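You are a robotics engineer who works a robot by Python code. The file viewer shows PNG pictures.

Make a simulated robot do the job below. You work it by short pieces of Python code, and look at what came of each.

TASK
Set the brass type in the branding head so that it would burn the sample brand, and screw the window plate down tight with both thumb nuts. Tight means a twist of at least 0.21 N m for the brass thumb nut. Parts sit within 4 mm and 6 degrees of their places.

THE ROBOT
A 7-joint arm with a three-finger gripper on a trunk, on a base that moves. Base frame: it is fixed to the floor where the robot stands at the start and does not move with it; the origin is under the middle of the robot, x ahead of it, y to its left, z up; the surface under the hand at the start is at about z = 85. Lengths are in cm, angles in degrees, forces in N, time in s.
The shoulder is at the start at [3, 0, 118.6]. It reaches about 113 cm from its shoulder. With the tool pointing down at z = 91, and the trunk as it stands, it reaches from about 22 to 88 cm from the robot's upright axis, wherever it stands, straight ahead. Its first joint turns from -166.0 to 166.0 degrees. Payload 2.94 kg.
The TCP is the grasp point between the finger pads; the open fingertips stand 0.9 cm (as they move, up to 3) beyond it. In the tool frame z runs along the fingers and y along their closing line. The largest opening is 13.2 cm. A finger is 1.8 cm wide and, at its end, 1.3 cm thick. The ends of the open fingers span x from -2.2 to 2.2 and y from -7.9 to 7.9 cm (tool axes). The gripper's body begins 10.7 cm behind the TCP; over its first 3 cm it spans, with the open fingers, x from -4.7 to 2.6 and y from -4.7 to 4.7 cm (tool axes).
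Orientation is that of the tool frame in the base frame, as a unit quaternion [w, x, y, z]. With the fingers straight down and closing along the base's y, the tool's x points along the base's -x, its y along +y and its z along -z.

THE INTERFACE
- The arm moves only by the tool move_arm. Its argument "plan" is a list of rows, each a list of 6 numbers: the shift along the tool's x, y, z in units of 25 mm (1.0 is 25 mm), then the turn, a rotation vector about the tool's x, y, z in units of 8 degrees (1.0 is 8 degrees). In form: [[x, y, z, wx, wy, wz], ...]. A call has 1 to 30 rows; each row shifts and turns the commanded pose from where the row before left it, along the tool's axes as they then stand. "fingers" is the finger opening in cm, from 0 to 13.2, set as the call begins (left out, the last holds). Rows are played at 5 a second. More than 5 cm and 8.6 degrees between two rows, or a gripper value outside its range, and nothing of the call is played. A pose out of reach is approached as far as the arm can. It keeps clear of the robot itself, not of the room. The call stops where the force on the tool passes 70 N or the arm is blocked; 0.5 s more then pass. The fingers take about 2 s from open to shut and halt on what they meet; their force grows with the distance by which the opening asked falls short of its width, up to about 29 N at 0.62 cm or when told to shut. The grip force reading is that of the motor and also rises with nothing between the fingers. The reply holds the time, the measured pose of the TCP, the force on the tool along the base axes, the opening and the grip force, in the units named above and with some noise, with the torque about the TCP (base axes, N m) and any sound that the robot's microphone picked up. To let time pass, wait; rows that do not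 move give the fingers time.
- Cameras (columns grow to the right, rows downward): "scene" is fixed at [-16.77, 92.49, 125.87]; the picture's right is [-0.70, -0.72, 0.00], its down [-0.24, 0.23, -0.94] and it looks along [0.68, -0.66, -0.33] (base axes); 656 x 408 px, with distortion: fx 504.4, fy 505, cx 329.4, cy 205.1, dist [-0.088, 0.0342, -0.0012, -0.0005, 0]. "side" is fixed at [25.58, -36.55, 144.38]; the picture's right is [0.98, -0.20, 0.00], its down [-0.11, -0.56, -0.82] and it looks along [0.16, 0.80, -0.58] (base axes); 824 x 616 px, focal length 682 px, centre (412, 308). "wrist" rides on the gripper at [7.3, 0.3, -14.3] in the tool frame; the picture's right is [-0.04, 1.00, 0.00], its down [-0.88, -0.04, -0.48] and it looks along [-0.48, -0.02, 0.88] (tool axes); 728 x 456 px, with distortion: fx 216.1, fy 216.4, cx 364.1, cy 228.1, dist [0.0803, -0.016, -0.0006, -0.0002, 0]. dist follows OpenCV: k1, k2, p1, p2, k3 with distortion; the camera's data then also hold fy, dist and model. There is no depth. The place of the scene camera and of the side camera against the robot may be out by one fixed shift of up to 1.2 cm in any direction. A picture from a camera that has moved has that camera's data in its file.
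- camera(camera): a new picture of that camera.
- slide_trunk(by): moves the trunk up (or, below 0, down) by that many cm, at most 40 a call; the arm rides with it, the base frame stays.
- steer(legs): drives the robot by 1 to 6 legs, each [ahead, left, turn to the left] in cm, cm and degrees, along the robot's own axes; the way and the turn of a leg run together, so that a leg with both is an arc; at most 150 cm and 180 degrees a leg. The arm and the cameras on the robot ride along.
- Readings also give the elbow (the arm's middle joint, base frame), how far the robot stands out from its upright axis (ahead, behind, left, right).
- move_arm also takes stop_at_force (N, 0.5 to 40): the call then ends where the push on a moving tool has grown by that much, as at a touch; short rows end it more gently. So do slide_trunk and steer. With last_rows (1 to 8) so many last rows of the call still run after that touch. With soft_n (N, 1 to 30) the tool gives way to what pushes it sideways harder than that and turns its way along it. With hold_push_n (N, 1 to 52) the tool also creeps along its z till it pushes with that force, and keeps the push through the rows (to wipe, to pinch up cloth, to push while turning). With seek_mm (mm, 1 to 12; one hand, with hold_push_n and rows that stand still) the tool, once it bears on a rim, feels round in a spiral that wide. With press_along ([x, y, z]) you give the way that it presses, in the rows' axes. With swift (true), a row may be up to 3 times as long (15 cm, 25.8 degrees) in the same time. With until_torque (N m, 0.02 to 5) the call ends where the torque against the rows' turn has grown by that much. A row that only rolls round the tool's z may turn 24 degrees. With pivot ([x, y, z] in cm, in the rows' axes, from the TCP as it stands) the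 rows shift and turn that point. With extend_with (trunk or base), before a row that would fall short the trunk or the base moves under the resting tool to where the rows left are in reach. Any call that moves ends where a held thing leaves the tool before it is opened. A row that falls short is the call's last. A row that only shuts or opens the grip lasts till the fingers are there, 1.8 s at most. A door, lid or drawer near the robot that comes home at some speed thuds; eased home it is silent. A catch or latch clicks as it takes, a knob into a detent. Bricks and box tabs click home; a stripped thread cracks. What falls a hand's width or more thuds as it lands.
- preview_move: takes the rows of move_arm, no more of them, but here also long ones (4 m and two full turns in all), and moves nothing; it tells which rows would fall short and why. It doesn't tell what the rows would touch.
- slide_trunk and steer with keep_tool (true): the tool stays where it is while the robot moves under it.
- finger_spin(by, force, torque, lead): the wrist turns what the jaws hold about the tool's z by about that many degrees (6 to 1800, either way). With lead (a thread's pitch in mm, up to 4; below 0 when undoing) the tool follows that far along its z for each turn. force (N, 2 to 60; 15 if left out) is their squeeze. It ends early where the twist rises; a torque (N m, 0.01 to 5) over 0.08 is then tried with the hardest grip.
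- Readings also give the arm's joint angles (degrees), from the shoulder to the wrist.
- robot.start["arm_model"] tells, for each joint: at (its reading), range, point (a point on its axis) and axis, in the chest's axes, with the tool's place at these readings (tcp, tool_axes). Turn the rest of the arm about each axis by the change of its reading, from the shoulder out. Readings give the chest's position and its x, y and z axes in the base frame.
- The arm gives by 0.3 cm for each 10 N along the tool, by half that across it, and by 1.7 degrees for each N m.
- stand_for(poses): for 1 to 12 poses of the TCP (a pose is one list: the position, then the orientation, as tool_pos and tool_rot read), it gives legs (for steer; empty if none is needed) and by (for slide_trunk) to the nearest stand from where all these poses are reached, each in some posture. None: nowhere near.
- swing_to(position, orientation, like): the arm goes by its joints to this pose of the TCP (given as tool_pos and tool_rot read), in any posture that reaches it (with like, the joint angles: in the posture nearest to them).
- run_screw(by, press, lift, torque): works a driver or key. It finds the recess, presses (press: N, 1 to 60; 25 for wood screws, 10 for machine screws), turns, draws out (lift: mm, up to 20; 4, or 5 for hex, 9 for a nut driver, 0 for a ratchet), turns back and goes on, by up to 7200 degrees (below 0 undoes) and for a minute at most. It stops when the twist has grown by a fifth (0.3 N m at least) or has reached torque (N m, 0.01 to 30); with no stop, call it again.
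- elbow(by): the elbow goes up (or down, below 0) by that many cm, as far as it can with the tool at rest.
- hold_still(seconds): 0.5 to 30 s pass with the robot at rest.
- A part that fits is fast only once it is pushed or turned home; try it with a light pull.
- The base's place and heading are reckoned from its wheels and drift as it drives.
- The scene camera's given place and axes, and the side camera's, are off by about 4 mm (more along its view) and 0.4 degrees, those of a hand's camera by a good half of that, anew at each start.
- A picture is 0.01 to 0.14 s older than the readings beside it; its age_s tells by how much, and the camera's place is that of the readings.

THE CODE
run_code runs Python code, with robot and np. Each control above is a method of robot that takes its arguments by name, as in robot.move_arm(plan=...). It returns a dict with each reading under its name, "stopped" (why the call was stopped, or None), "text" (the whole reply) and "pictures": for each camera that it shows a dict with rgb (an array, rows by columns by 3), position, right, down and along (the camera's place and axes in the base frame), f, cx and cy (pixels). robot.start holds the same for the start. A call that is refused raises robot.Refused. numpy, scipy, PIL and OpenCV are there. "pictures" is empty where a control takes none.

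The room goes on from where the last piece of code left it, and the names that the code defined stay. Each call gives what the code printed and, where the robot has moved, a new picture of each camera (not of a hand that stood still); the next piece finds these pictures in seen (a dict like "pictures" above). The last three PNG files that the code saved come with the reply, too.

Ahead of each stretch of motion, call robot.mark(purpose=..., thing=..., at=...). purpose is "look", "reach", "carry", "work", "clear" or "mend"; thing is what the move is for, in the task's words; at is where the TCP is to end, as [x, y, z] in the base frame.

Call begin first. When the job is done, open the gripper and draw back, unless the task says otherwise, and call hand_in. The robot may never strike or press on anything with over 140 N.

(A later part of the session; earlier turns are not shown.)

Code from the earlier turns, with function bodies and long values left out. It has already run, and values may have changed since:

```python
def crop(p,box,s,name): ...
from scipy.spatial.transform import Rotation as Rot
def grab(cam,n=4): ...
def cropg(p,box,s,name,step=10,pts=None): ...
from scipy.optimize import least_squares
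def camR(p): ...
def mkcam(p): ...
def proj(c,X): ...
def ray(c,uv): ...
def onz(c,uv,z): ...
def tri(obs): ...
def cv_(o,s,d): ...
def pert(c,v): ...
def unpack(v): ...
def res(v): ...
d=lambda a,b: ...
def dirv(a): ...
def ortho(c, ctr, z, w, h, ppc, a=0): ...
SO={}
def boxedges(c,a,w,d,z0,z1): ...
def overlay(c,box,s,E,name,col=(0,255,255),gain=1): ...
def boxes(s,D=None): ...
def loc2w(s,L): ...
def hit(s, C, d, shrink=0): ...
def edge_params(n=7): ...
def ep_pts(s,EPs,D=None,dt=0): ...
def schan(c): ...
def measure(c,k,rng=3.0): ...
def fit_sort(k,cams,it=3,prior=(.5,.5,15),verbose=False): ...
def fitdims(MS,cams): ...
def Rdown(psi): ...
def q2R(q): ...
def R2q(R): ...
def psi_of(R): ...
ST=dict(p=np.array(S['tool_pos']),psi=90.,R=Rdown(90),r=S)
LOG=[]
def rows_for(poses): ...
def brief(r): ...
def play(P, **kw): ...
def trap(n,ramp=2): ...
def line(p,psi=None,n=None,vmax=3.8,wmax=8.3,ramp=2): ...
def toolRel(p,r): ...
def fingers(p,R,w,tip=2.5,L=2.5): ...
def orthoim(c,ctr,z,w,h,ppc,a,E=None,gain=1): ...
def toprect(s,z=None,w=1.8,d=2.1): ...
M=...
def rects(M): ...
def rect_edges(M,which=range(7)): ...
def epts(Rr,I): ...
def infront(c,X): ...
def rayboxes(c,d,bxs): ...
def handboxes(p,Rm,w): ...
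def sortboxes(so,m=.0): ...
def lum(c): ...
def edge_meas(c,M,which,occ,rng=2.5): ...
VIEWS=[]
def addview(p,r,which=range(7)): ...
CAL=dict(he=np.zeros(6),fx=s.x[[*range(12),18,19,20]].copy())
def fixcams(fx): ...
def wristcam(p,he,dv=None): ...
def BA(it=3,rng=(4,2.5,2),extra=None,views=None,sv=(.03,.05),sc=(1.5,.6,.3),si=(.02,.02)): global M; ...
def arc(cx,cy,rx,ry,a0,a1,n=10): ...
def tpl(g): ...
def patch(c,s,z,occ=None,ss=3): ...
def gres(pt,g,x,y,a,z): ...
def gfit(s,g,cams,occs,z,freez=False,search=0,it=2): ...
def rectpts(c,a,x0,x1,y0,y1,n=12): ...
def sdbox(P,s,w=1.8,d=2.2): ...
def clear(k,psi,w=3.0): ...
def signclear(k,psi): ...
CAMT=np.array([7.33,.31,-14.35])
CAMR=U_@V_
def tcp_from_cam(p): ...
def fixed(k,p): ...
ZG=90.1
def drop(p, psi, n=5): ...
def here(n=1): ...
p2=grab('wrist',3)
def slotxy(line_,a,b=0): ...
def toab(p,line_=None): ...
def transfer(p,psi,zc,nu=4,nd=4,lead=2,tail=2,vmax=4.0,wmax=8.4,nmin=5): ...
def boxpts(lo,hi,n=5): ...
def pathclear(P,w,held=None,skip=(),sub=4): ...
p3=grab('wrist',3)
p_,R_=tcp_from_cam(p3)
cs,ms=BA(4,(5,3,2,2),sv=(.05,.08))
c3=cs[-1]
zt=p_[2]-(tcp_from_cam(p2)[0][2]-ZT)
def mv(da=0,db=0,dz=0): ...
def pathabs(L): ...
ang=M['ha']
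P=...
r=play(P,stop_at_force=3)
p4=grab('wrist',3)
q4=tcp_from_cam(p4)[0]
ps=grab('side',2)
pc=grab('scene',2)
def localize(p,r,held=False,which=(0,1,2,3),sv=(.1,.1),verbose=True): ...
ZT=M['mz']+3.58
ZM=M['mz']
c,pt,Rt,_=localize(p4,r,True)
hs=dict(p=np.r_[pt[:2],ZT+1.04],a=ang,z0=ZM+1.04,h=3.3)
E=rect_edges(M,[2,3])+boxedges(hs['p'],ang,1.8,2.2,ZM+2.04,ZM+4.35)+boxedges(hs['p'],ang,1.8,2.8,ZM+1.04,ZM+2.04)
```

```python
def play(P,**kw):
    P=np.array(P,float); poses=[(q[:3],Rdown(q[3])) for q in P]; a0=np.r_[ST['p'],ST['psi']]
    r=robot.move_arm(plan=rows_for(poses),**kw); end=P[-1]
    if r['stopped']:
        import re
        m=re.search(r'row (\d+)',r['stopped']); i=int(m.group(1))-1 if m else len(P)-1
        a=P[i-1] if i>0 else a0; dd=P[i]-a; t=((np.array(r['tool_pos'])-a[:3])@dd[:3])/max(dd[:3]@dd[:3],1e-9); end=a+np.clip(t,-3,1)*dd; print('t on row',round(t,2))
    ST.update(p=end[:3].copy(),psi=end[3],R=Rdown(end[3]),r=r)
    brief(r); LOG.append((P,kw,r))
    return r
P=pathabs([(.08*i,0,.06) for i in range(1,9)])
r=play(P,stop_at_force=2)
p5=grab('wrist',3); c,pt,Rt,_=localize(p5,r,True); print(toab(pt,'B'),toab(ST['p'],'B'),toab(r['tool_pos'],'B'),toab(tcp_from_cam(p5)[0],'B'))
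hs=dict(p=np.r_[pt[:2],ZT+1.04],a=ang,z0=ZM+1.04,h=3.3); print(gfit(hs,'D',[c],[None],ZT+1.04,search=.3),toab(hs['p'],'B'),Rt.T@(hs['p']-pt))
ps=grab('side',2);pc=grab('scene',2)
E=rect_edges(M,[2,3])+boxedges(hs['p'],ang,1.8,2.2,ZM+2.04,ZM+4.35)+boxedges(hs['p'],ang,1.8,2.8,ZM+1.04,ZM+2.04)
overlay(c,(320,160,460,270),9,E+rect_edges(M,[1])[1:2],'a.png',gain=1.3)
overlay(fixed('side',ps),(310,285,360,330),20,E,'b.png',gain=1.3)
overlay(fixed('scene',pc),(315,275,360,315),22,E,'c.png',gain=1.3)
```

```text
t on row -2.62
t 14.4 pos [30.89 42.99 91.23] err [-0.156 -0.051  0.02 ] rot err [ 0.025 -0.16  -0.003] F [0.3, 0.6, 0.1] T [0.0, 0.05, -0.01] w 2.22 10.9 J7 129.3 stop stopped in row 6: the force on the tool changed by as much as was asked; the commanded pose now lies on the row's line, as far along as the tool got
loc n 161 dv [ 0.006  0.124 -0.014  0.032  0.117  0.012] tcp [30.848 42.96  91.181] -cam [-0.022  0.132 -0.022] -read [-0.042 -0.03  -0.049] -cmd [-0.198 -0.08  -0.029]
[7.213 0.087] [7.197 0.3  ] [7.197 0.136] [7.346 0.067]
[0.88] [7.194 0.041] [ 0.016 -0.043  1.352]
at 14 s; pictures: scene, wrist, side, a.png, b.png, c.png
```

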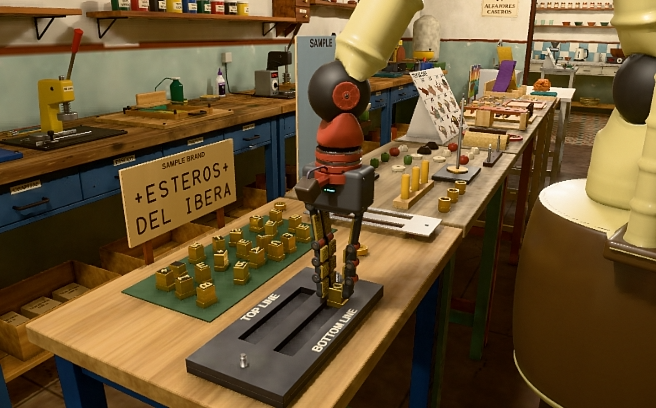

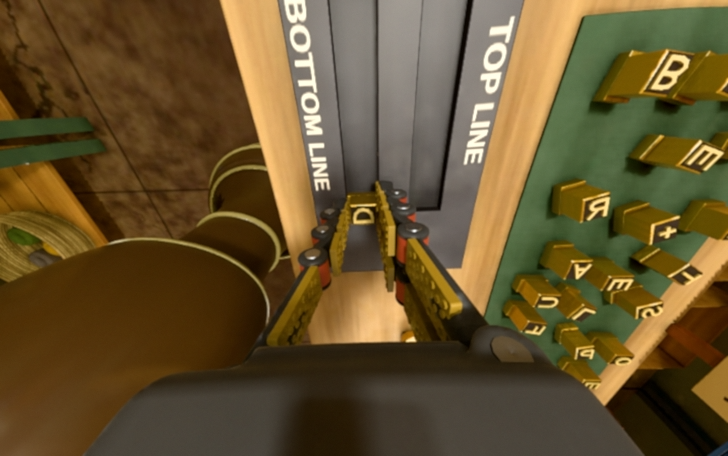

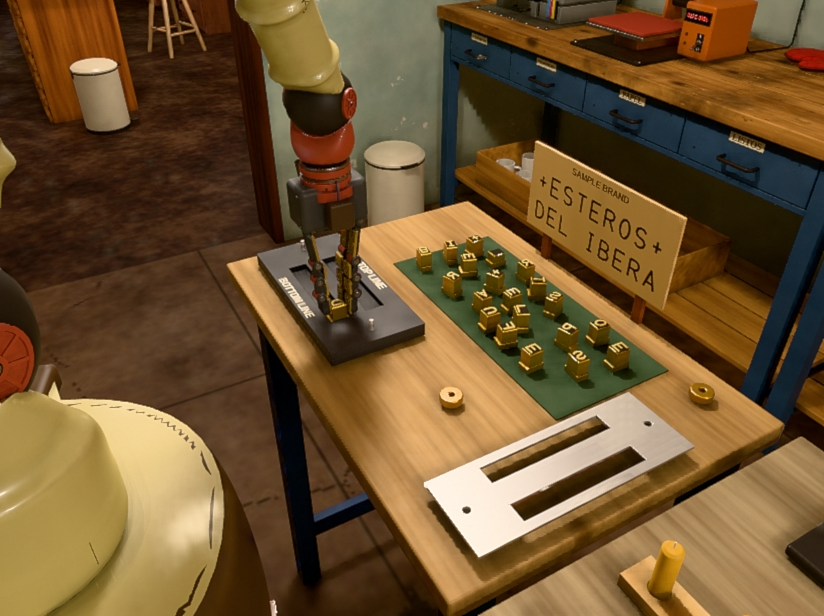

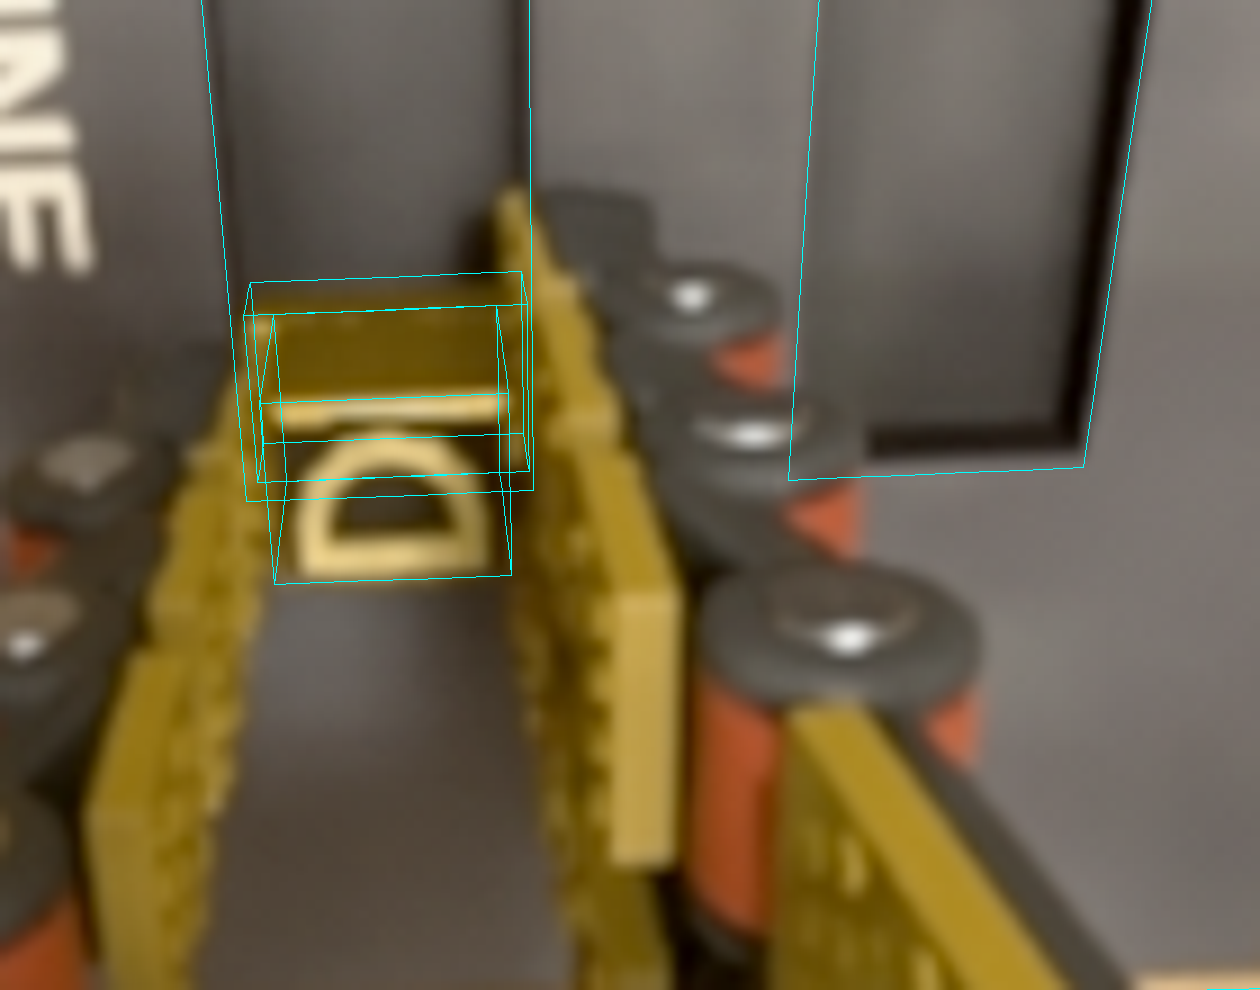

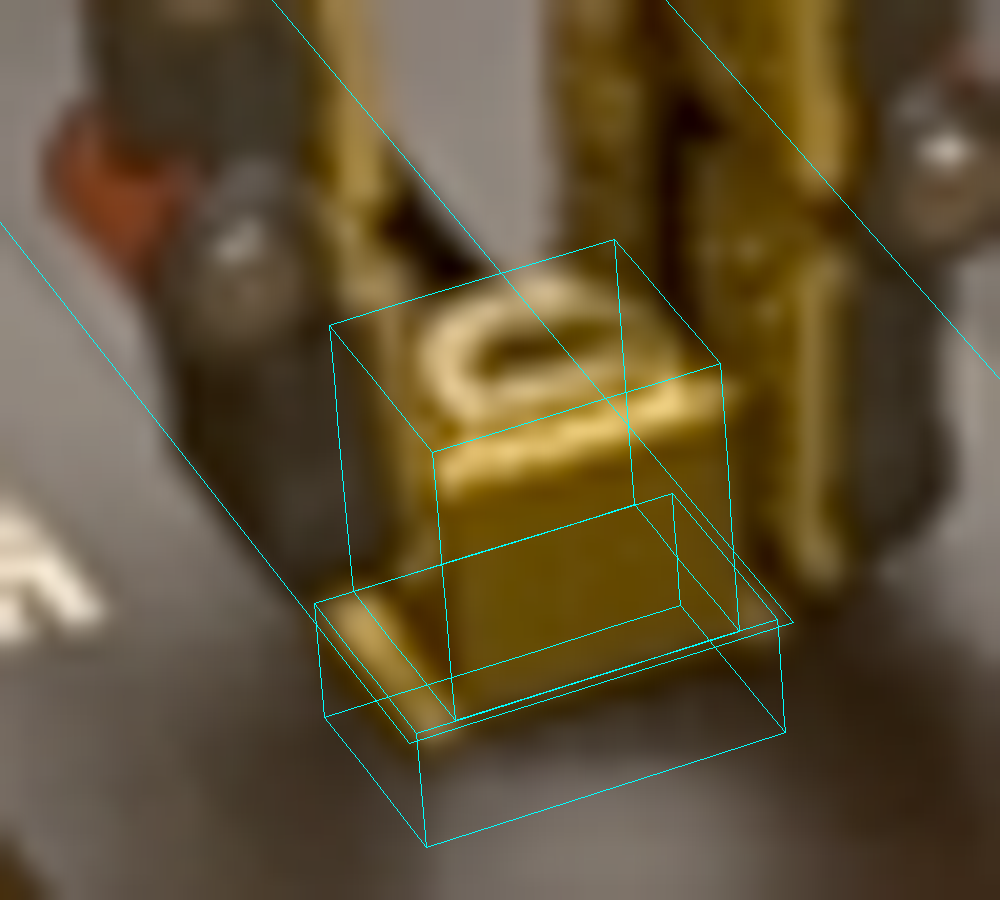

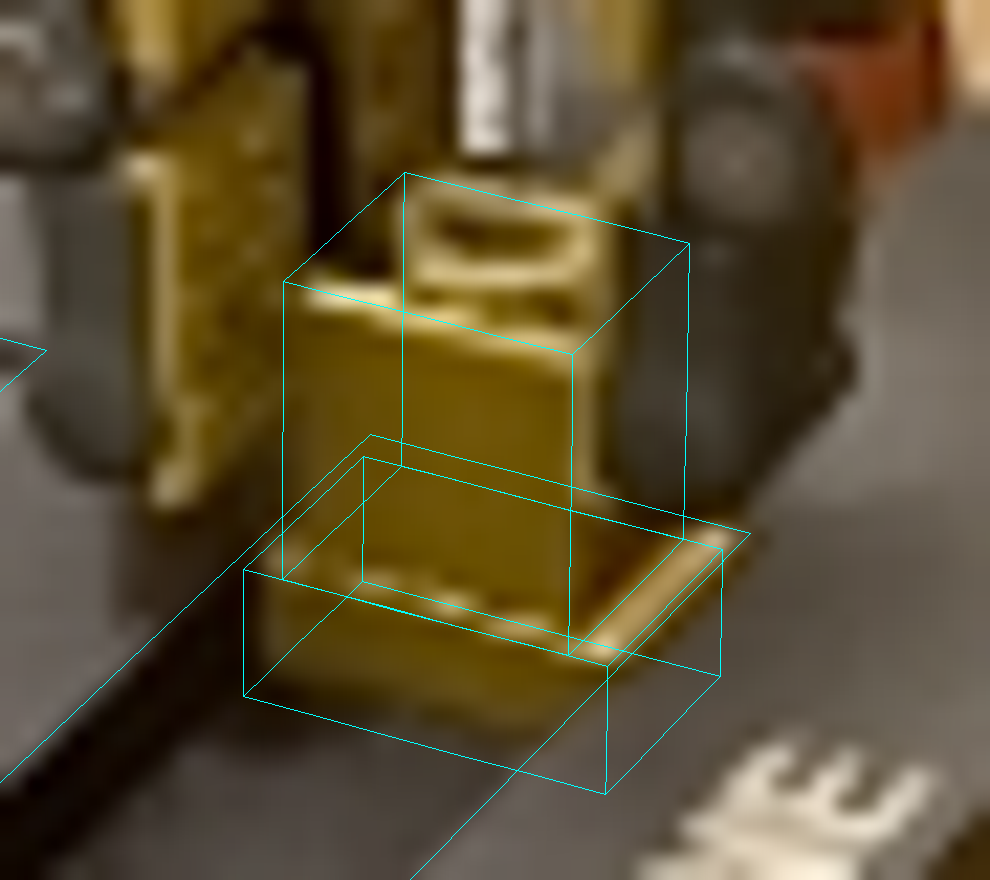

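```python
addview(p5,r,[0,1,2,3]); p_,R_=tcp_from_cam(p5); VIEWS[-1]['occ'].append((p_,R_,(-1.2,-1.7,1),(1.2,1.7,5.2)))
cs,ms=BA(3,(3,2.5,2),sv=(.06,.1),si=(1,1))
Rr=rects(M)
for i,(c,m) in enumerate(zip(cs,ms)):
    e=((proj(c,epts(Rr,m[:,:3]))-m[:,3:5])*m[:,5:7]).sum(1)
    print(i,' '.join('%d.%d:%+.1f(%d)'%(a,b,np.median(e[(m[:,0]==a)&(m[:,1]==b)]),((m[:,0]==a)&(m[:,1]==b)).sum()) for a in range(4) for b in range(4) if ((m[:,0]==a)&(m[:,1]==b)).any()))
E=rect_edges(M,[1,2,3])
ims=[orthoim(c,[M['hx'],M['hy']],M['hz'],33,16,40,ang,E,1.3) for c in (cs[0],cs[1],cs[-2])]
for n,im in zip('abc',ims): im.save(n+'.png')
```

```text
cost 117.53548853398381 he [-0.007 -0.126 -0.117 -0.016 -0.083  0.02   0.035 -0.05 ] fx [ 0.064  0.345 -0.18   0.242  0.052 -0.011 -0.021 -0.634  0.024 -0.568 -0.295 -0.173  0.096 -0.651 -0.35 ]
{'mx': 57.13, 'my': 41.56, 'mz': 85.18, 'ma': 18.05, 'mw': 42.22, 'mh': 19.14, 'hx': 31.14, 'hy': 50.6, 'hz': 87.27, 'ha': 17.99, 'hw': 30.11, 'hh': 14.46, 'sl': 16.55, 'sw': 2.98, 'sp': 5.57, 'px': 51.98, 'py': 10.32, 'pz': 87.05, 'pa': 108.03, 'pw': 29.22, 'ph': 10.5, 'wl': 16.62, 'ww': 2.36, 'wp': 5.61}
[(553, 0.12, 0.03), (542, 0.12, 0.05), (423, 0.17, 0.05), (258, 0.13, 0.11), (189, 0.1, 0.03), (178, 0.08, 0.01), (157, 0.08, 0.0)]
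[[ 0.009 -0.022  0.058  0.127 -0.056 -0.063]
 [-0.011  0.009 -0.077 -0.065  0.006 -0.073]
 [-0.001  0.002  0.058  0.099 -0.004  0.105]
 [-0.019  0.015 -0.027  0.01   0.086  0.019]
 [ 0.022  0.004 -0.008 -0.005  0.1   -0.003]]
0 0.0:-0.0(60) 0.1:+0.3(11) 0.2:+0.0(26) 0.3:+0.0(10) 1.0:-0.3(42) 1.1:+0.0(20) 1.2:-0.0(42) 1.3:+0.2(19) 2.0:+0.0(22) 2.1:+0.2(4) 2.2:+0.2(23) 2.3:+0.3(4) 3.0:-0.2(23) 3.1:+0.1(4) 3.2:+0.4(23) 3.3:+0.3(4)
1 0.0:+0.0(60) 0.1:+0.6(7) 0.2:+0.7(12) 0.3:+0.1(27) 1.0:-0.1(41) 1.1:+0.1(19) 1.2:-0.0(41) 1.3:+0.0(20) 2.0:+0.2(21) 2.1:-0.1(4) 2.2:-0.0(23) 2.3:+0.1(4) 3.0:-0.1(23) 3.1:-0.1(4) 3.2:+0.3(23) 3.3:+0.1(4)
2 0.0:-0.0(60) 0.1:-0.0(12) 0.2:-0.1(16) 0.3:-0.1(15) 1.1:-0.1(20) 1.2:+0.1(28) 2.0:-0.8(18) 2.1:-0.9(4) 2.2:-0.1(23) 2.3:+0.2(2) 3.1:-0.5(4) 3.2:+0.1(9)
3 0.0:+0.0(59) 0.1:-0.1(9) 0.2:-0.1(24) 0.3:+0.4(10) 1.1:-0.0(7) 1.2:+1.2(16) 2.1:-0.6(3) 2.2:+0.0(4)
4 0.0:+0.0(47) 0.1:-0.1(6) 0.2:-0.1(3) 0.3:-0.2(1) 1.1:+0.0(5) 1.2:+1.8(5)
5 0.0:-0.0(31) 0.2:+0.0(12) 0.3:-0.0(16) 1.0:-0.0(19) 1.1:-0.1(5) 1.2:+0.1(24) 2.0:-0.1(17) 2.1:+0.7(2) 2.2:+0.1(19) 3.0:-0.1(17) 3.2:-0.0(16)
6 0.0:+0.0(31) 0.2:+0.0(9) 0.3:-0.0(9) 1.0:-0.1(19) 1.1:-0.1(4) 1.2:+0.2(22) 2.0:-0.2(15) 2.2:+0.1(18) 3.0:-0.0(16) 3.2:-0.0(14)
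at 14 s; pictures: a.png, b.png, c.png
```

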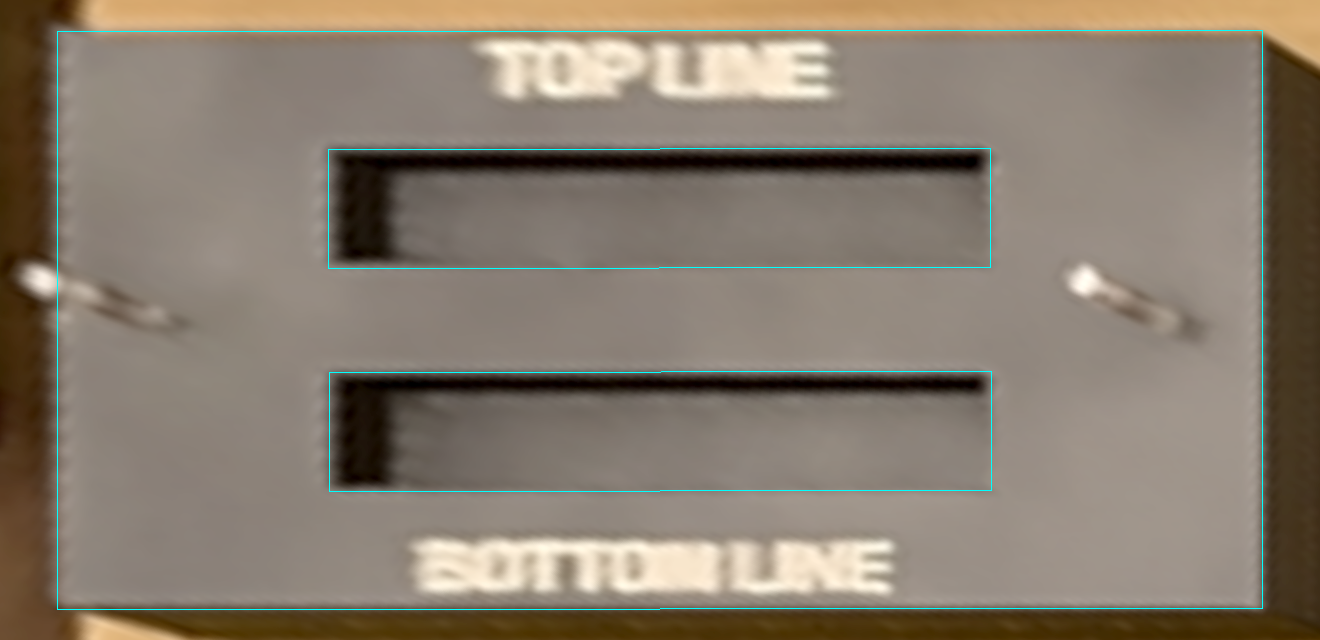

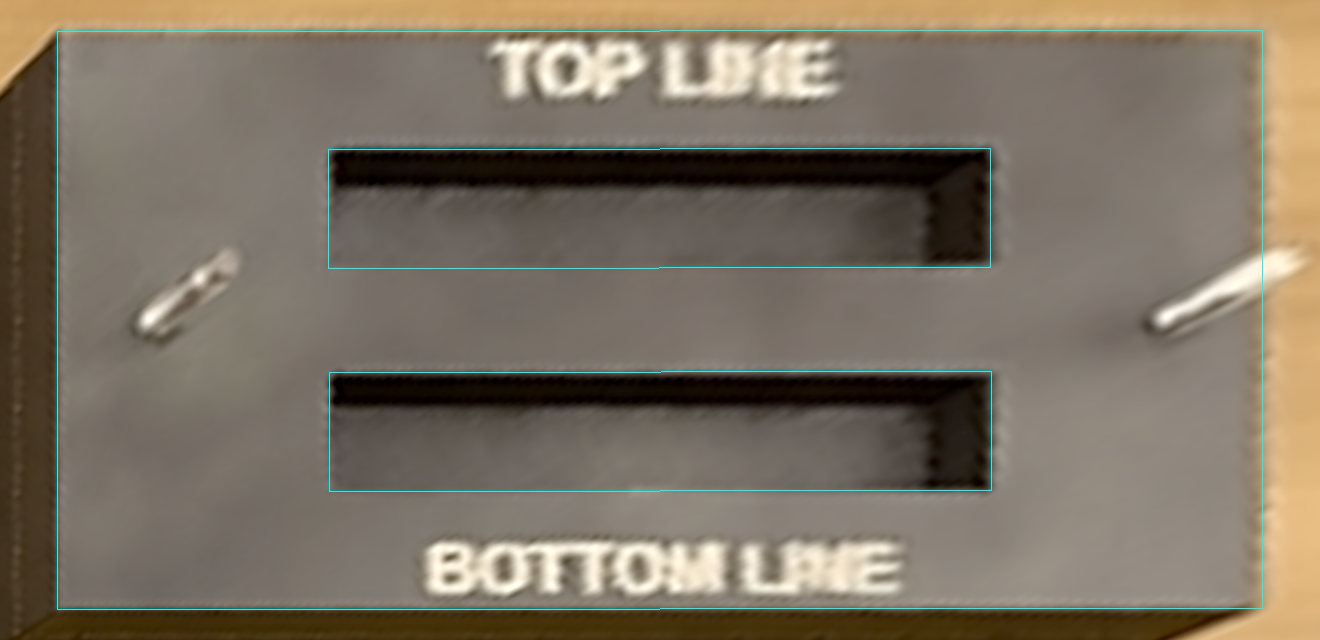

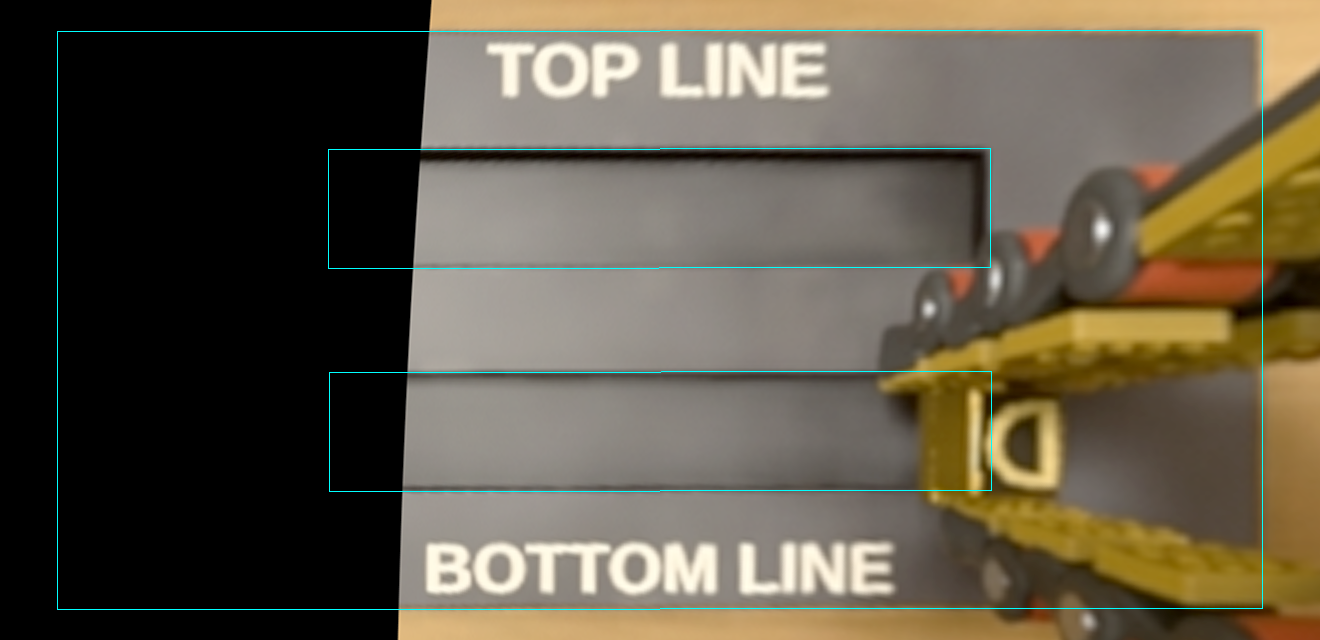

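```python
ang=M['ha']; ZM=M['mz']; ZF=ZM+1.04
def refit(keys,cams,occs,freez=False):
    for k in keys:
        v=SO[k]; p0=v['p'].copy(); a0=v['a']; v['z0']=ZM
        oc=[(o or [])+sortboxes({j:s for j,s in SO.items() if j!=k and not s.get('held')},-.1) for o in occs]
        q=gfit(v,k[0],cams,oc,ZT,freez=freez); print(k,v['p'],round(v['a']-ang,1),v['p']-p0,round(v['a']-a0,1),q)
ZT=ZM+3.58; sp0=SO['sp']['p'].copy(); old={k:v['p'].copy() for k,v in SO.items()}
keys=[k for k in SO if k not in('sp','D')]
refit(keys,[cs[0]]+cs[2:],[None]+[v['occ'][:8] for v in VIEWS],True)
zz=np.median([SO[k]['p'][2] for k in keys]); print(zz); ZT=zz
for k in keys: SO[k]['p']=onz(cs[0],proj(cs[0],SO[k]['p']),ZT)[0]; SO[k]['h']=3.3
import io,contextlib
with contextlib.redirect_stdout(io.StringIO()): refit(keys,[cs[0]]+cs[2:],[None]+[v['occ'][:8] for v in VIEWS])
SO['sp']['p']=sp0+np.mean([SO[k]['p']-old[k] for k in('+a','Eb','Ra')],0); SO['sp']['z0']=ZM
SO['D'].update(held=False,p=np.r_[slotxy('B',7.35,.03),ZT+1.04],a=ang,z0=ZF,h=3.3)
for v,c,L in zip(VIEWS,cs[2:],[None,LOG[0],LOG[1],LOG[3],LOG[5]]):
    if L: 
        Rt=c['R'].T@(Rot.from_rotvec(np.radians(CAL['he'][3:6])).as_matrix().T@CAMR); pt=c['C']-CAL['he'][:3]@c['R']-Rt@CAMT; print('act-cmd',pt-L[0][-1,:3],'act-read',pt-v['r']['tool_pos'])
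```

```text
+a [55.364 58.385 88.796] 3.4 [-0.033 -0.246 -0.104] 0.2 [0.66, 0.97, 0.71]
Ra [61.085 48.975 88.899] 86.7 [-0.081 -0.354 -0.001] -0.2 [0.82, 0.9]
T [61.378 44.262 88.658] -32.1 [ 0.084 -0.035 -0.242] -0.0 [0.92, 0.96, 0.91, 0.91]
Sa [62.152 39.629 88.675] 19.6 [ 0.071 -0.057 -0.225] -3.4 [0.91, 0.86, 0.8]
O [65.358 31.25  89.29 ] -6.9 [-0.352 -0.859  0.39 ] 0.7 [0.9]
Ea [65.982 26.496 88.736] 177.6 [ 0.038 -0.192 -0.164] -0.2 [0.96, 0.96, 0.97]
I [50.927 57.281 88.796] 72.4 [-0.036 -0.234 -0.104] 0.2 [0.85, 0.92, 0.82]
Eb [52.806 52.931 88.679] 160.2 [-0.008 -0.062 -0.221] -0.4 [0.89, 0.93, 0.96, 0.97]
+b [55.62  47.513 88.642] 112.3 [ 0.035 -0.041 -0.258] -0.6 [0.92, 0.98, 0.96, 0.97, 0.97, 0.97]
Ec [56.497 41.79  88.645] 179.6 [ 0.033 -0.048 -0.255] -0.5 [0.89, 0.93, 0.94, 0.95, 0.95]
L [56.282 37.298 88.647] -114.6 [ 0.019 -0.078 -0.253] -0.0 [0.95, 0.99, 0.99, 0.95]
P [60.599 30.8   89.482] 103.8 [-0.457 -1.093  0.582] -0.9 [0.97]
Sb [60.118 25.894 88.729] 84.6 [ 0.007 -0.194 -0.171] -0.1 [0.94, 0.91, 0.97, 0.97]
B [46.219 56.273 88.708] -100.5 [-0.02  -0.088 -0.192] -0.6 [0.75, 0.79, 0.97, 0.97]
Rb [48.85  47.879 88.695] 105.3 [-0.01  -0.073 -0.205] 0.4 [0.93, 0.92, 0.94, 0.98, 0.98]
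A [52.009 42.136 88.679] -88.5 [-0.003 -0.081 -0.221] 0.2 [0.94, 0.95, 0.96, 0.96, 0.96, 0.95]
U [51.902 37.86  88.657] 176.9 [ 0.002 -0.091 -0.243] -0.1 [0.95, 0.96, 0.98, 0.98, 0.94]
F [53.056 33.79  88.771] -10.9 [-0.035 -0.196 -0.129] -0.1 [0.96, 0.99, 0.99]
Ed [54.774 28.41  88.778] 181.7 [-0.032 -0.217 -0.122] -0.2 [0.95, 0.88]
88.70765017230786
act-cmd [-0.055  0.051  0.1  ] act-read [0.029 0.019 0.01 ]
act-cmd [-0.099 -0.059  0.195] act-read [ 0.082 -0.056 -0.055]
act-cmd [-0.214 -0.22   0.195] act-read [-0.056 -0.105  0.015]
act-cmd [-0.319  0.217 -0.018] act-read [-0.024 -0.16  -0.038]
at 14 s; pictures: none, as the robot has not moved
```

```python
def release(name,w=3.0):
    robot.mark(purpose='clear',thing=name,at=[float(x) for x in ST['p']+[0,0,4]])
    return play(here(),fingers=w)
def plan_reach(k,psi,off=(-.08,0),zg=None,zc=94.4):
    s=SO[k]; tgt=np.r_[s['p'][:2]-np.array(off),zg or ZG]
    P=transfer(tgt,psi,zc,nu=4,nd=5,lead=2,tail=3)
    print(len(P),'rows; clear',pathclear(P,3.0)); return P
def look_pick(k,r):
    p=grab('wrist',3); c,pt,Rt,occ=localize(p,r,which=(0,1,2,3,4,5,6)); s=SO[k]
    if k!='sp':
        q=dict(s); sc=gfit(q,k[0],[c],[None],ZT,search=.3); print('glyph',sc,'moved',q['p']-s['p'],round(q['a']-s['a'],1),'in hand',Rt.T@(q['p']-pt),'model in hand',Rt.T@(s['p']-pt))
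    E=fingers(pt,Rt,r['gripper_width'],2.8)+boxedges(s['p'],s['a'],1.8,2.2,ZM+1,ZM+s['h'])
    overlay(c,(300,150,430,270),8,E,'a.png',gain=1.4); return c,pt,Rt
ZG=90.1
r=release('brass type D')
P=plan_reach('Ed',SO['Ed']['a']-180)
```

```text
t 15.3 pos [30.88 42.97 91.18] err [-0.166 -0.071 -0.03 ] rot err [-0.042 -0.253 -0.003] F [-0.4, 0.3, 0.3] T [-0.02, 0.0, -0.03] w 2.96 0.1 J7 129.3 stop None
14 rows; clear {'D': (0.04, 0), 'Ed': (0.29, 12)}
at 15 s; pictures: scene, wrist, side
```

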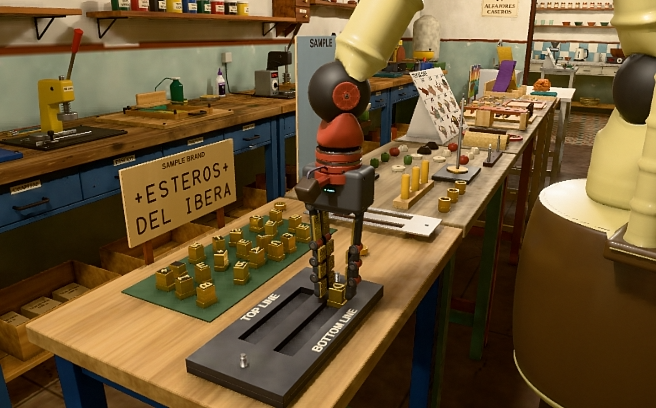

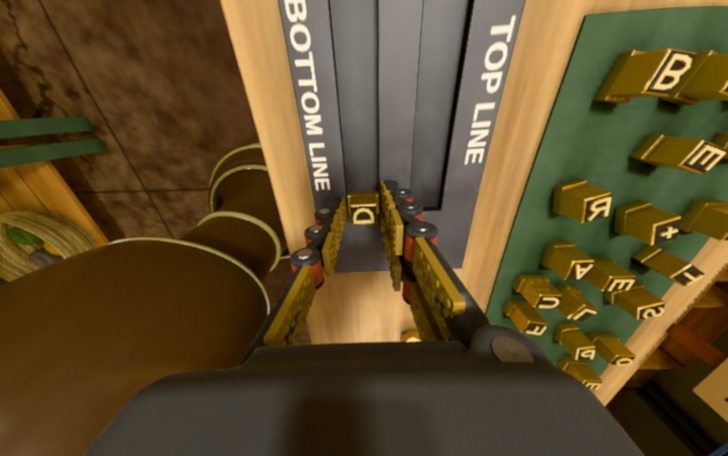

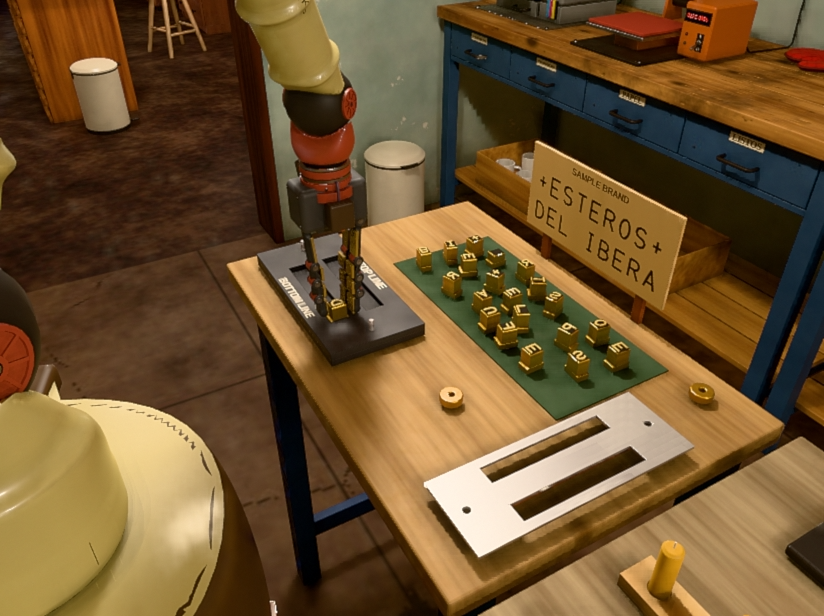

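```python
def plan_reach(k,psi,off=(-.08,0),zg=None,zc=94.4,nd=5,tail=4):
    s=SO[k]; tgt=np.r_[s['p'][:2]-np.array(off),zg or ZG]
    P=transfer(tgt,psi,zc,nu=4,nd=nd,lead=2,tail=tail)
    print(len(P),'rows; clear',pathclear(P,3.0)); return P
P=plan_reach('Ed',SO['Ed']['a']-180,zg=92.3,nd=4,tail=1)
robot.mark(purpose='reach',thing='brass type E',at=[float(P[-1,0]),float(P[-1,1]),ZG])
r=play(P); c,pt,Rt=look_pick('Ed',r)
```

```text
12 rows; clear {'D': (0.04, 0), 'Ed': (0.83, 11)}
t 18.1 pos [54.66 28.26 92.38] err [-0.23  -0.221  0.08 ] rot err [-0.253  0.038 -0.007] F [-1.0, 0.0, -0.5] T [0.0, 0.0, 0.02] w 2.96 0.1 J7 99.2 stop None
loc n 77 dv [ 0.029 -0.115 -0.018 -0.062  0.034  0.057] tcp [54.538 28.187 92.453] -cam [ 0.027 -0.129 -0.012] -read [-0.122 -0.073  0.073] -cmd [-0.352 -0.294  0.153]
glyph [0.96] moved [-0.084  0.058  0.   ] -0.4 in hand [0.278 0.309 3.744] model in hand [0.195 0.368 3.744]
at 18 s; pictures: scene, wrist, side, a.png
```

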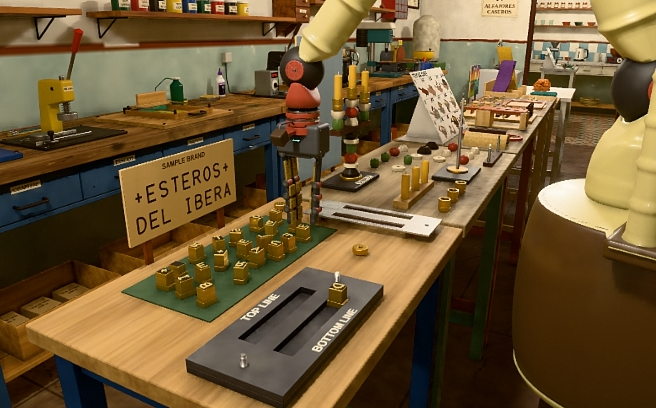

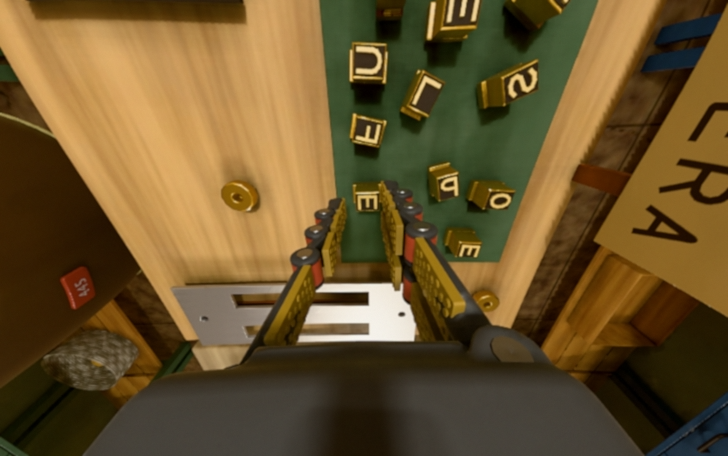

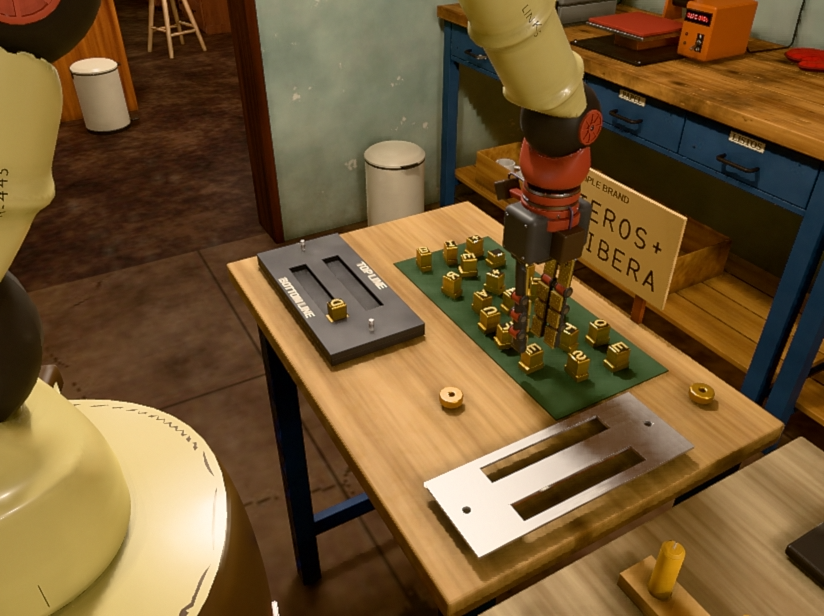

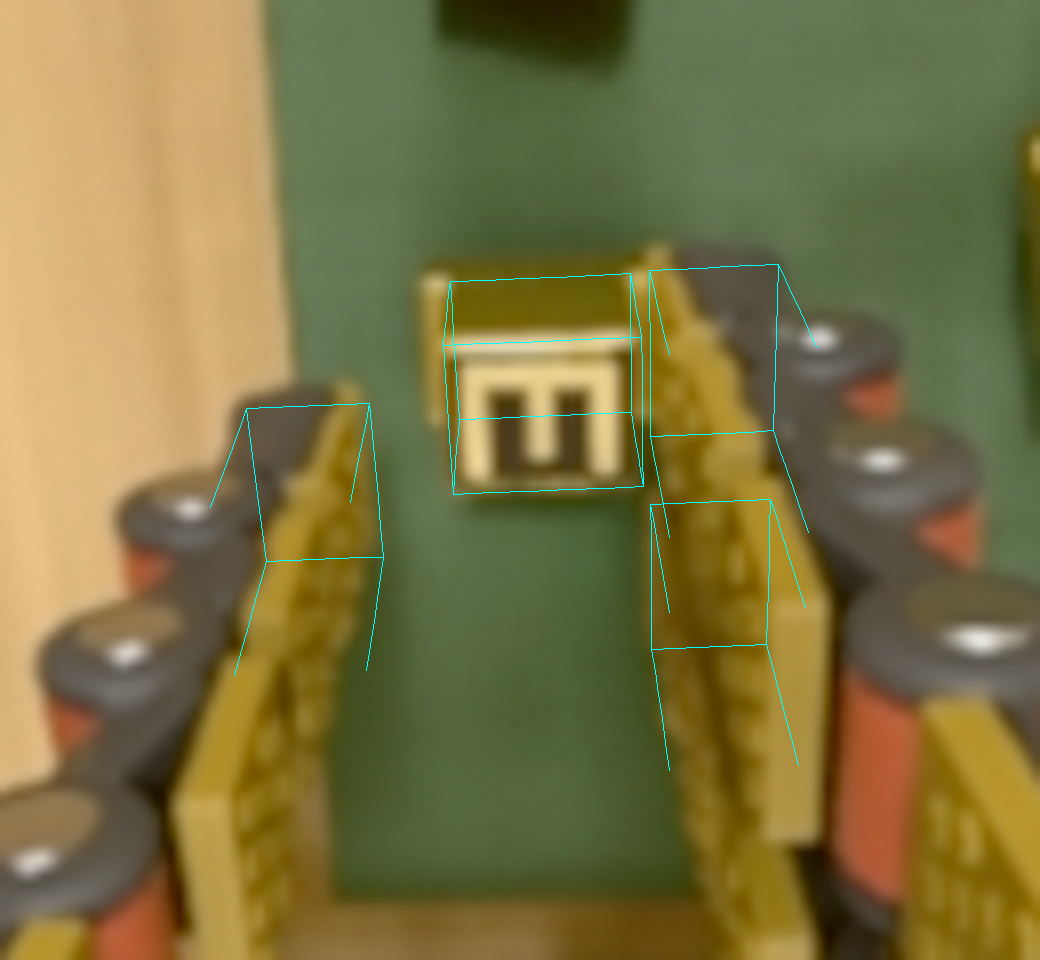

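```python
GC=np.array([.15,-.05])
def grip(k,c,pt,Rt,zg=None,w=1.9,name=None,fit=True):
    s=SO[k]; q=dict(s)
    if fit and k!='sp': gfit(q,k[0],[c],[None],ZT,search=.3)
    d=Rt.T@(q['p']-pt); d=np.r_[d[:2]-GC,0]; zg=zg or 90.28
    tgt=ST['p']+Rt@d; tgt[2]=ST['p'][2]+zg-pt[2]
    a=np.r_[ST['p'],ST['psi']]; b=np.r_[tgt,ST['psi']]; P=a+np.array([.8,1,1,1])[:,None]*(b-a); P[:,2]=a[2]+np.array([.12,.45,.85,1])*(b[2]-a[2])
    play(P); r=play(here(),fingers=w); s.update(gone=True,held=True)
    return r
def look_held(k,r,zt=None,name='a.png'):
    p=grab('wrist',3); c,pt,Rt,occ=localize(p,r,True,which=(0,1,2,3,4,5,6)); s=SO[k]
    q=dict(s,p=np.r_[pt[:2],ZT]); s['hz']=pt[2]-ZM
    if k!='sp':
        sc=gfit(q,k[0],[c],[None],ZT,search=.3); s['ih']=Rt.T@(q['p']-pt); print('glyph',sc,'in hand',s['ih'],'yaw',round((q['a']-psi_of(Rt)+90)%180-90,1))
    cropg(p,(320,165,410,245),10,name); return c,pt,Rt
r=grip('Ed',c,pt,Rt); c,pt,Rt=look_held('Ed',r)
```

```text
t 19.2 pos [55.08 28.69 90.17] err [-0.105 -0.033  0.043] rot err [-0.253  0.038 -0.007] F [0.3, -0.1, 0.3] T [0.01, 0.0, -0.01] w 2.96 0.0 J7 99.3 stop None
t 20.1 pos [54.86 28.56 90.15] err [-0.325 -0.163  0.023] rot err [-0.281  0.198 -0.007] F [0.7, 0.2, 0.4] T [0.0, 0.05, 0.01] w 2.21 11.2 J7 99.4 stop None
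loc n 53 dv [-0.045 -0.12   0.002 -0.04   0.058 -0.049] tcp [54.859 28.534 90.167] -cam [-0.066 -0.132  0.005] -read [-0.001 -0.026  0.017] -cmd [-0.326 -0.189  0.04 ]
glyph [0.95] in hand [ 0.085 -0.073  1.459] yaw 0.2
at 20 s; pictures: scene, wrist, side, a.png
```

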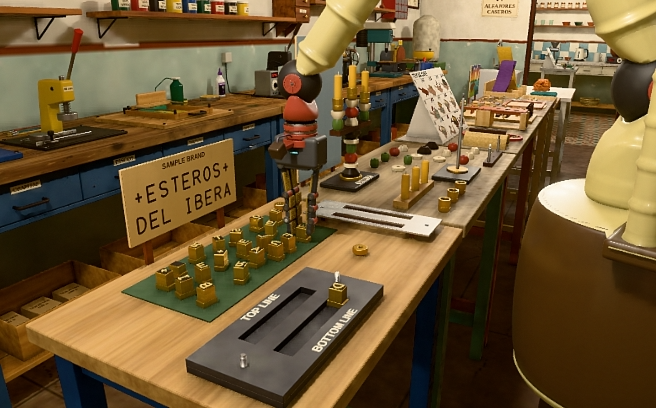

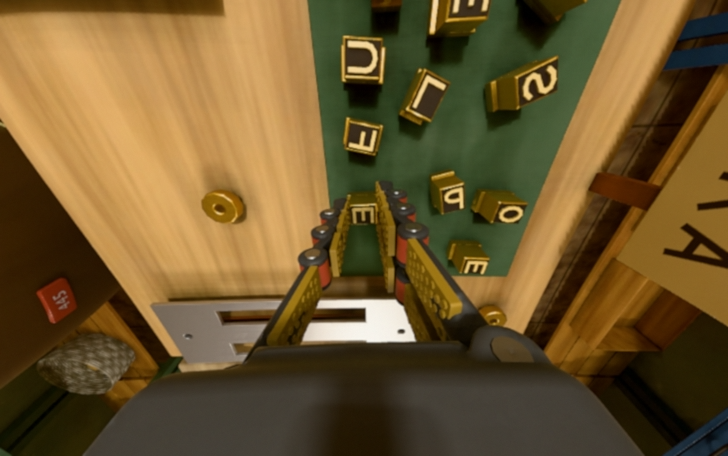

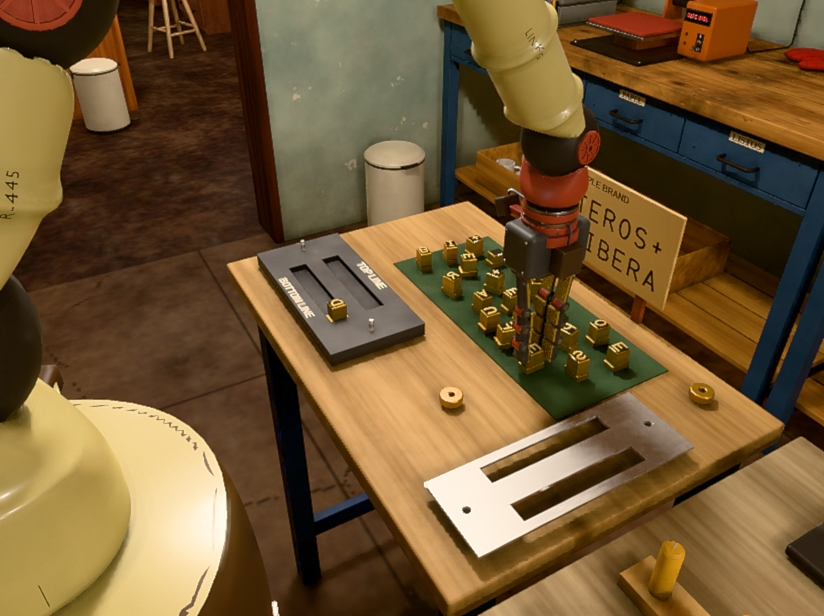

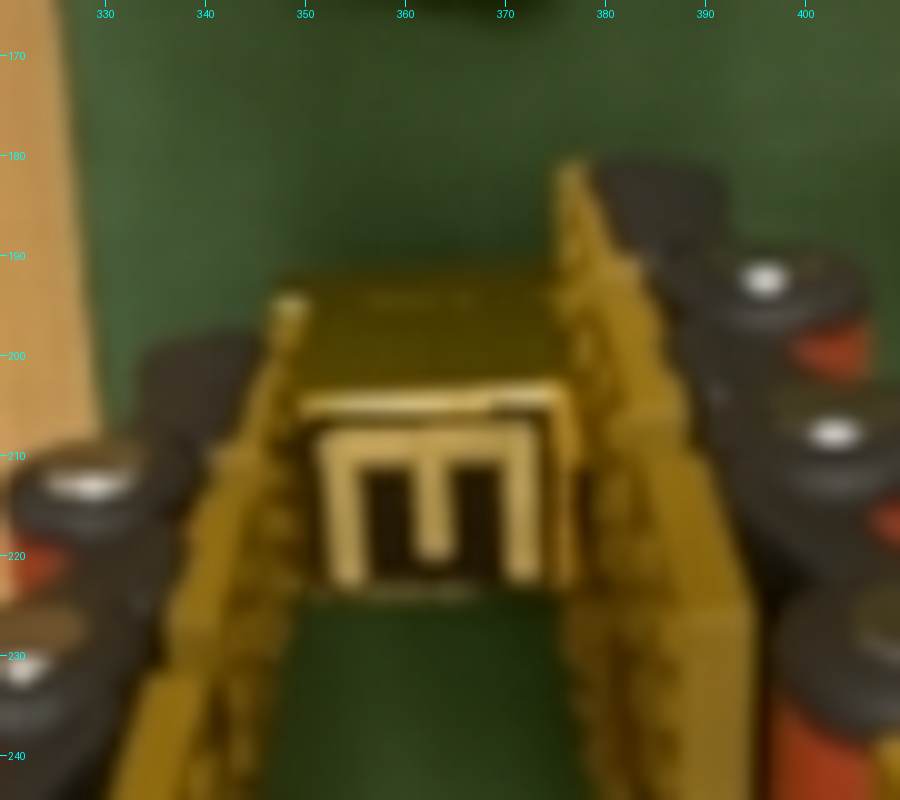

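```python
OFFH={18:np.array([-.25,-.2,.1]),198:np.array([-.25,-.2,.1])}
NAMES=lambda k:'brass type '+{'sp':'blank space'}.get(k,k[0])
def plan_carry(k,line_,a,side,zb=.65,b=0,tail=3,zc=None):
    s=SO[k]; psi=ang+(side-18); ih=s.get('ih',np.r_[GC,0]); xy=slotxy(line_,a,b)-(Rdown(psi)@np.r_[ih[:2],0])[:2]
    tgt=np.r_[xy,M['hz']+zb+s['hz']]-OFFH[side]
    P=transfer(tgt,psi,zc or 95.9,nu=4,nd=4,lead=2,tail=tail); print(len(P),'rows; clear',pathclear(P+np.r_[OFFH[side],0],2.25,s['hz'])); return P
def look_place(k,line_,r,side,prev=None,ims=True):
    p=grab('wrist',3); c,pt,Rt,occ=localize(p,r,True,which=(0,1,2,3)); s=SO[k]; OFFH[side]=pt-ST['p']
    zt=pt[2]-s['hz']+ZT-ZM; q=dict(s,p=np.r_[(pt+Rt@np.r_[s.get('ih',GC)[:2],0])[:2],zt],a=ang)
    if k!='sp': print('glyph',gfit(q,k[0],[c],[None],zt,search=.15),end=' ')
    ab=toab(q['p'],line_); print('held ab',ab,'in hand',Rt.T@(q['p']-pt),'bottom over head',round(pt[2]-s['hz']-M['hz'],2),'tilt/yaw',np.degrees(Rot.from_matrix(Rt@Rdown(ang+side-18).T).as_rotvec()))
    E=rect_edges(M,[2,3])+boxedges(q['p'],ang,1.8,2.8,pt[2]-s['hz'],pt[2]-s['hz']+1)+toprect(q,zt-.2,d=2.2)
    for j in (prev or []):
        o=dict(SO[j]); 
        if j!='sp':
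            sc=gfit(o,j[0],[c],[occ[:8]+occ[-1:]],ZT+1.04,search=.15); print(' prev',j,sc,toab(o['p'],line_),'model',toab(SO[j]['p'],line_))
        E+=toprect(SO[j],d=2.2)
    overlay(c,(300,130,450,260),8,E,'a.png',gain=1.3)
    return c,pt,Rt,ab
P=plan_carry('Ed','B',7.35-1.8-.7,198)
print(robot.preview_move(plan=rows_for([(q[:3],Rdown(q[3])) for q in P]))['text'])
robot.mark(purpose='carry',thing='brass type E',at=[*map(float,slotxy('B',5.55)),91.2])
r=play(P); c,pt,Rt,ab=look_place('Ed','B',r,198,['D'])
ps=grab('side',2);pc=grab('scene',2)
cropg(ps,(290,260,380,340),12,'b.png'); cropg(pc,(295,255,370,325),14,'c.png')
```

```text
28 rows; clear {'D': (0.36, 27)}
every row is in reach
t 26.2 pos [30.12 45.28 92.85] err [-0.025 -0.108  0.041] rot err [0.109 0.346 0.08 ] F [0.2, -0.2, -1.7] T [0.0, -0.02, 0.01] w 2.21 11.2 J7 -49.6 stop None
loc n 138 dv [-0.29   0.155 -0.08   0.074  0.213  0.036] tcp [29.737 45.436 92.899] -cam [-0.347  0.172 -0.063] -read [-0.383  0.156  0.049] -cmd [-0.408  0.048  0.09 ]
glyph [0.95] held ab [ 4.526 -0.081] in hand [ 0.052 -0.076  1.459] bottom over head 0.64 tilt/yaw [0.106 0.453 0.086]
 prev D [0.93] [7.42  0.014] model [7.35 0.03]
at 26 s; pictures: scene, wrist, side, a.png, b.png, c.png
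```

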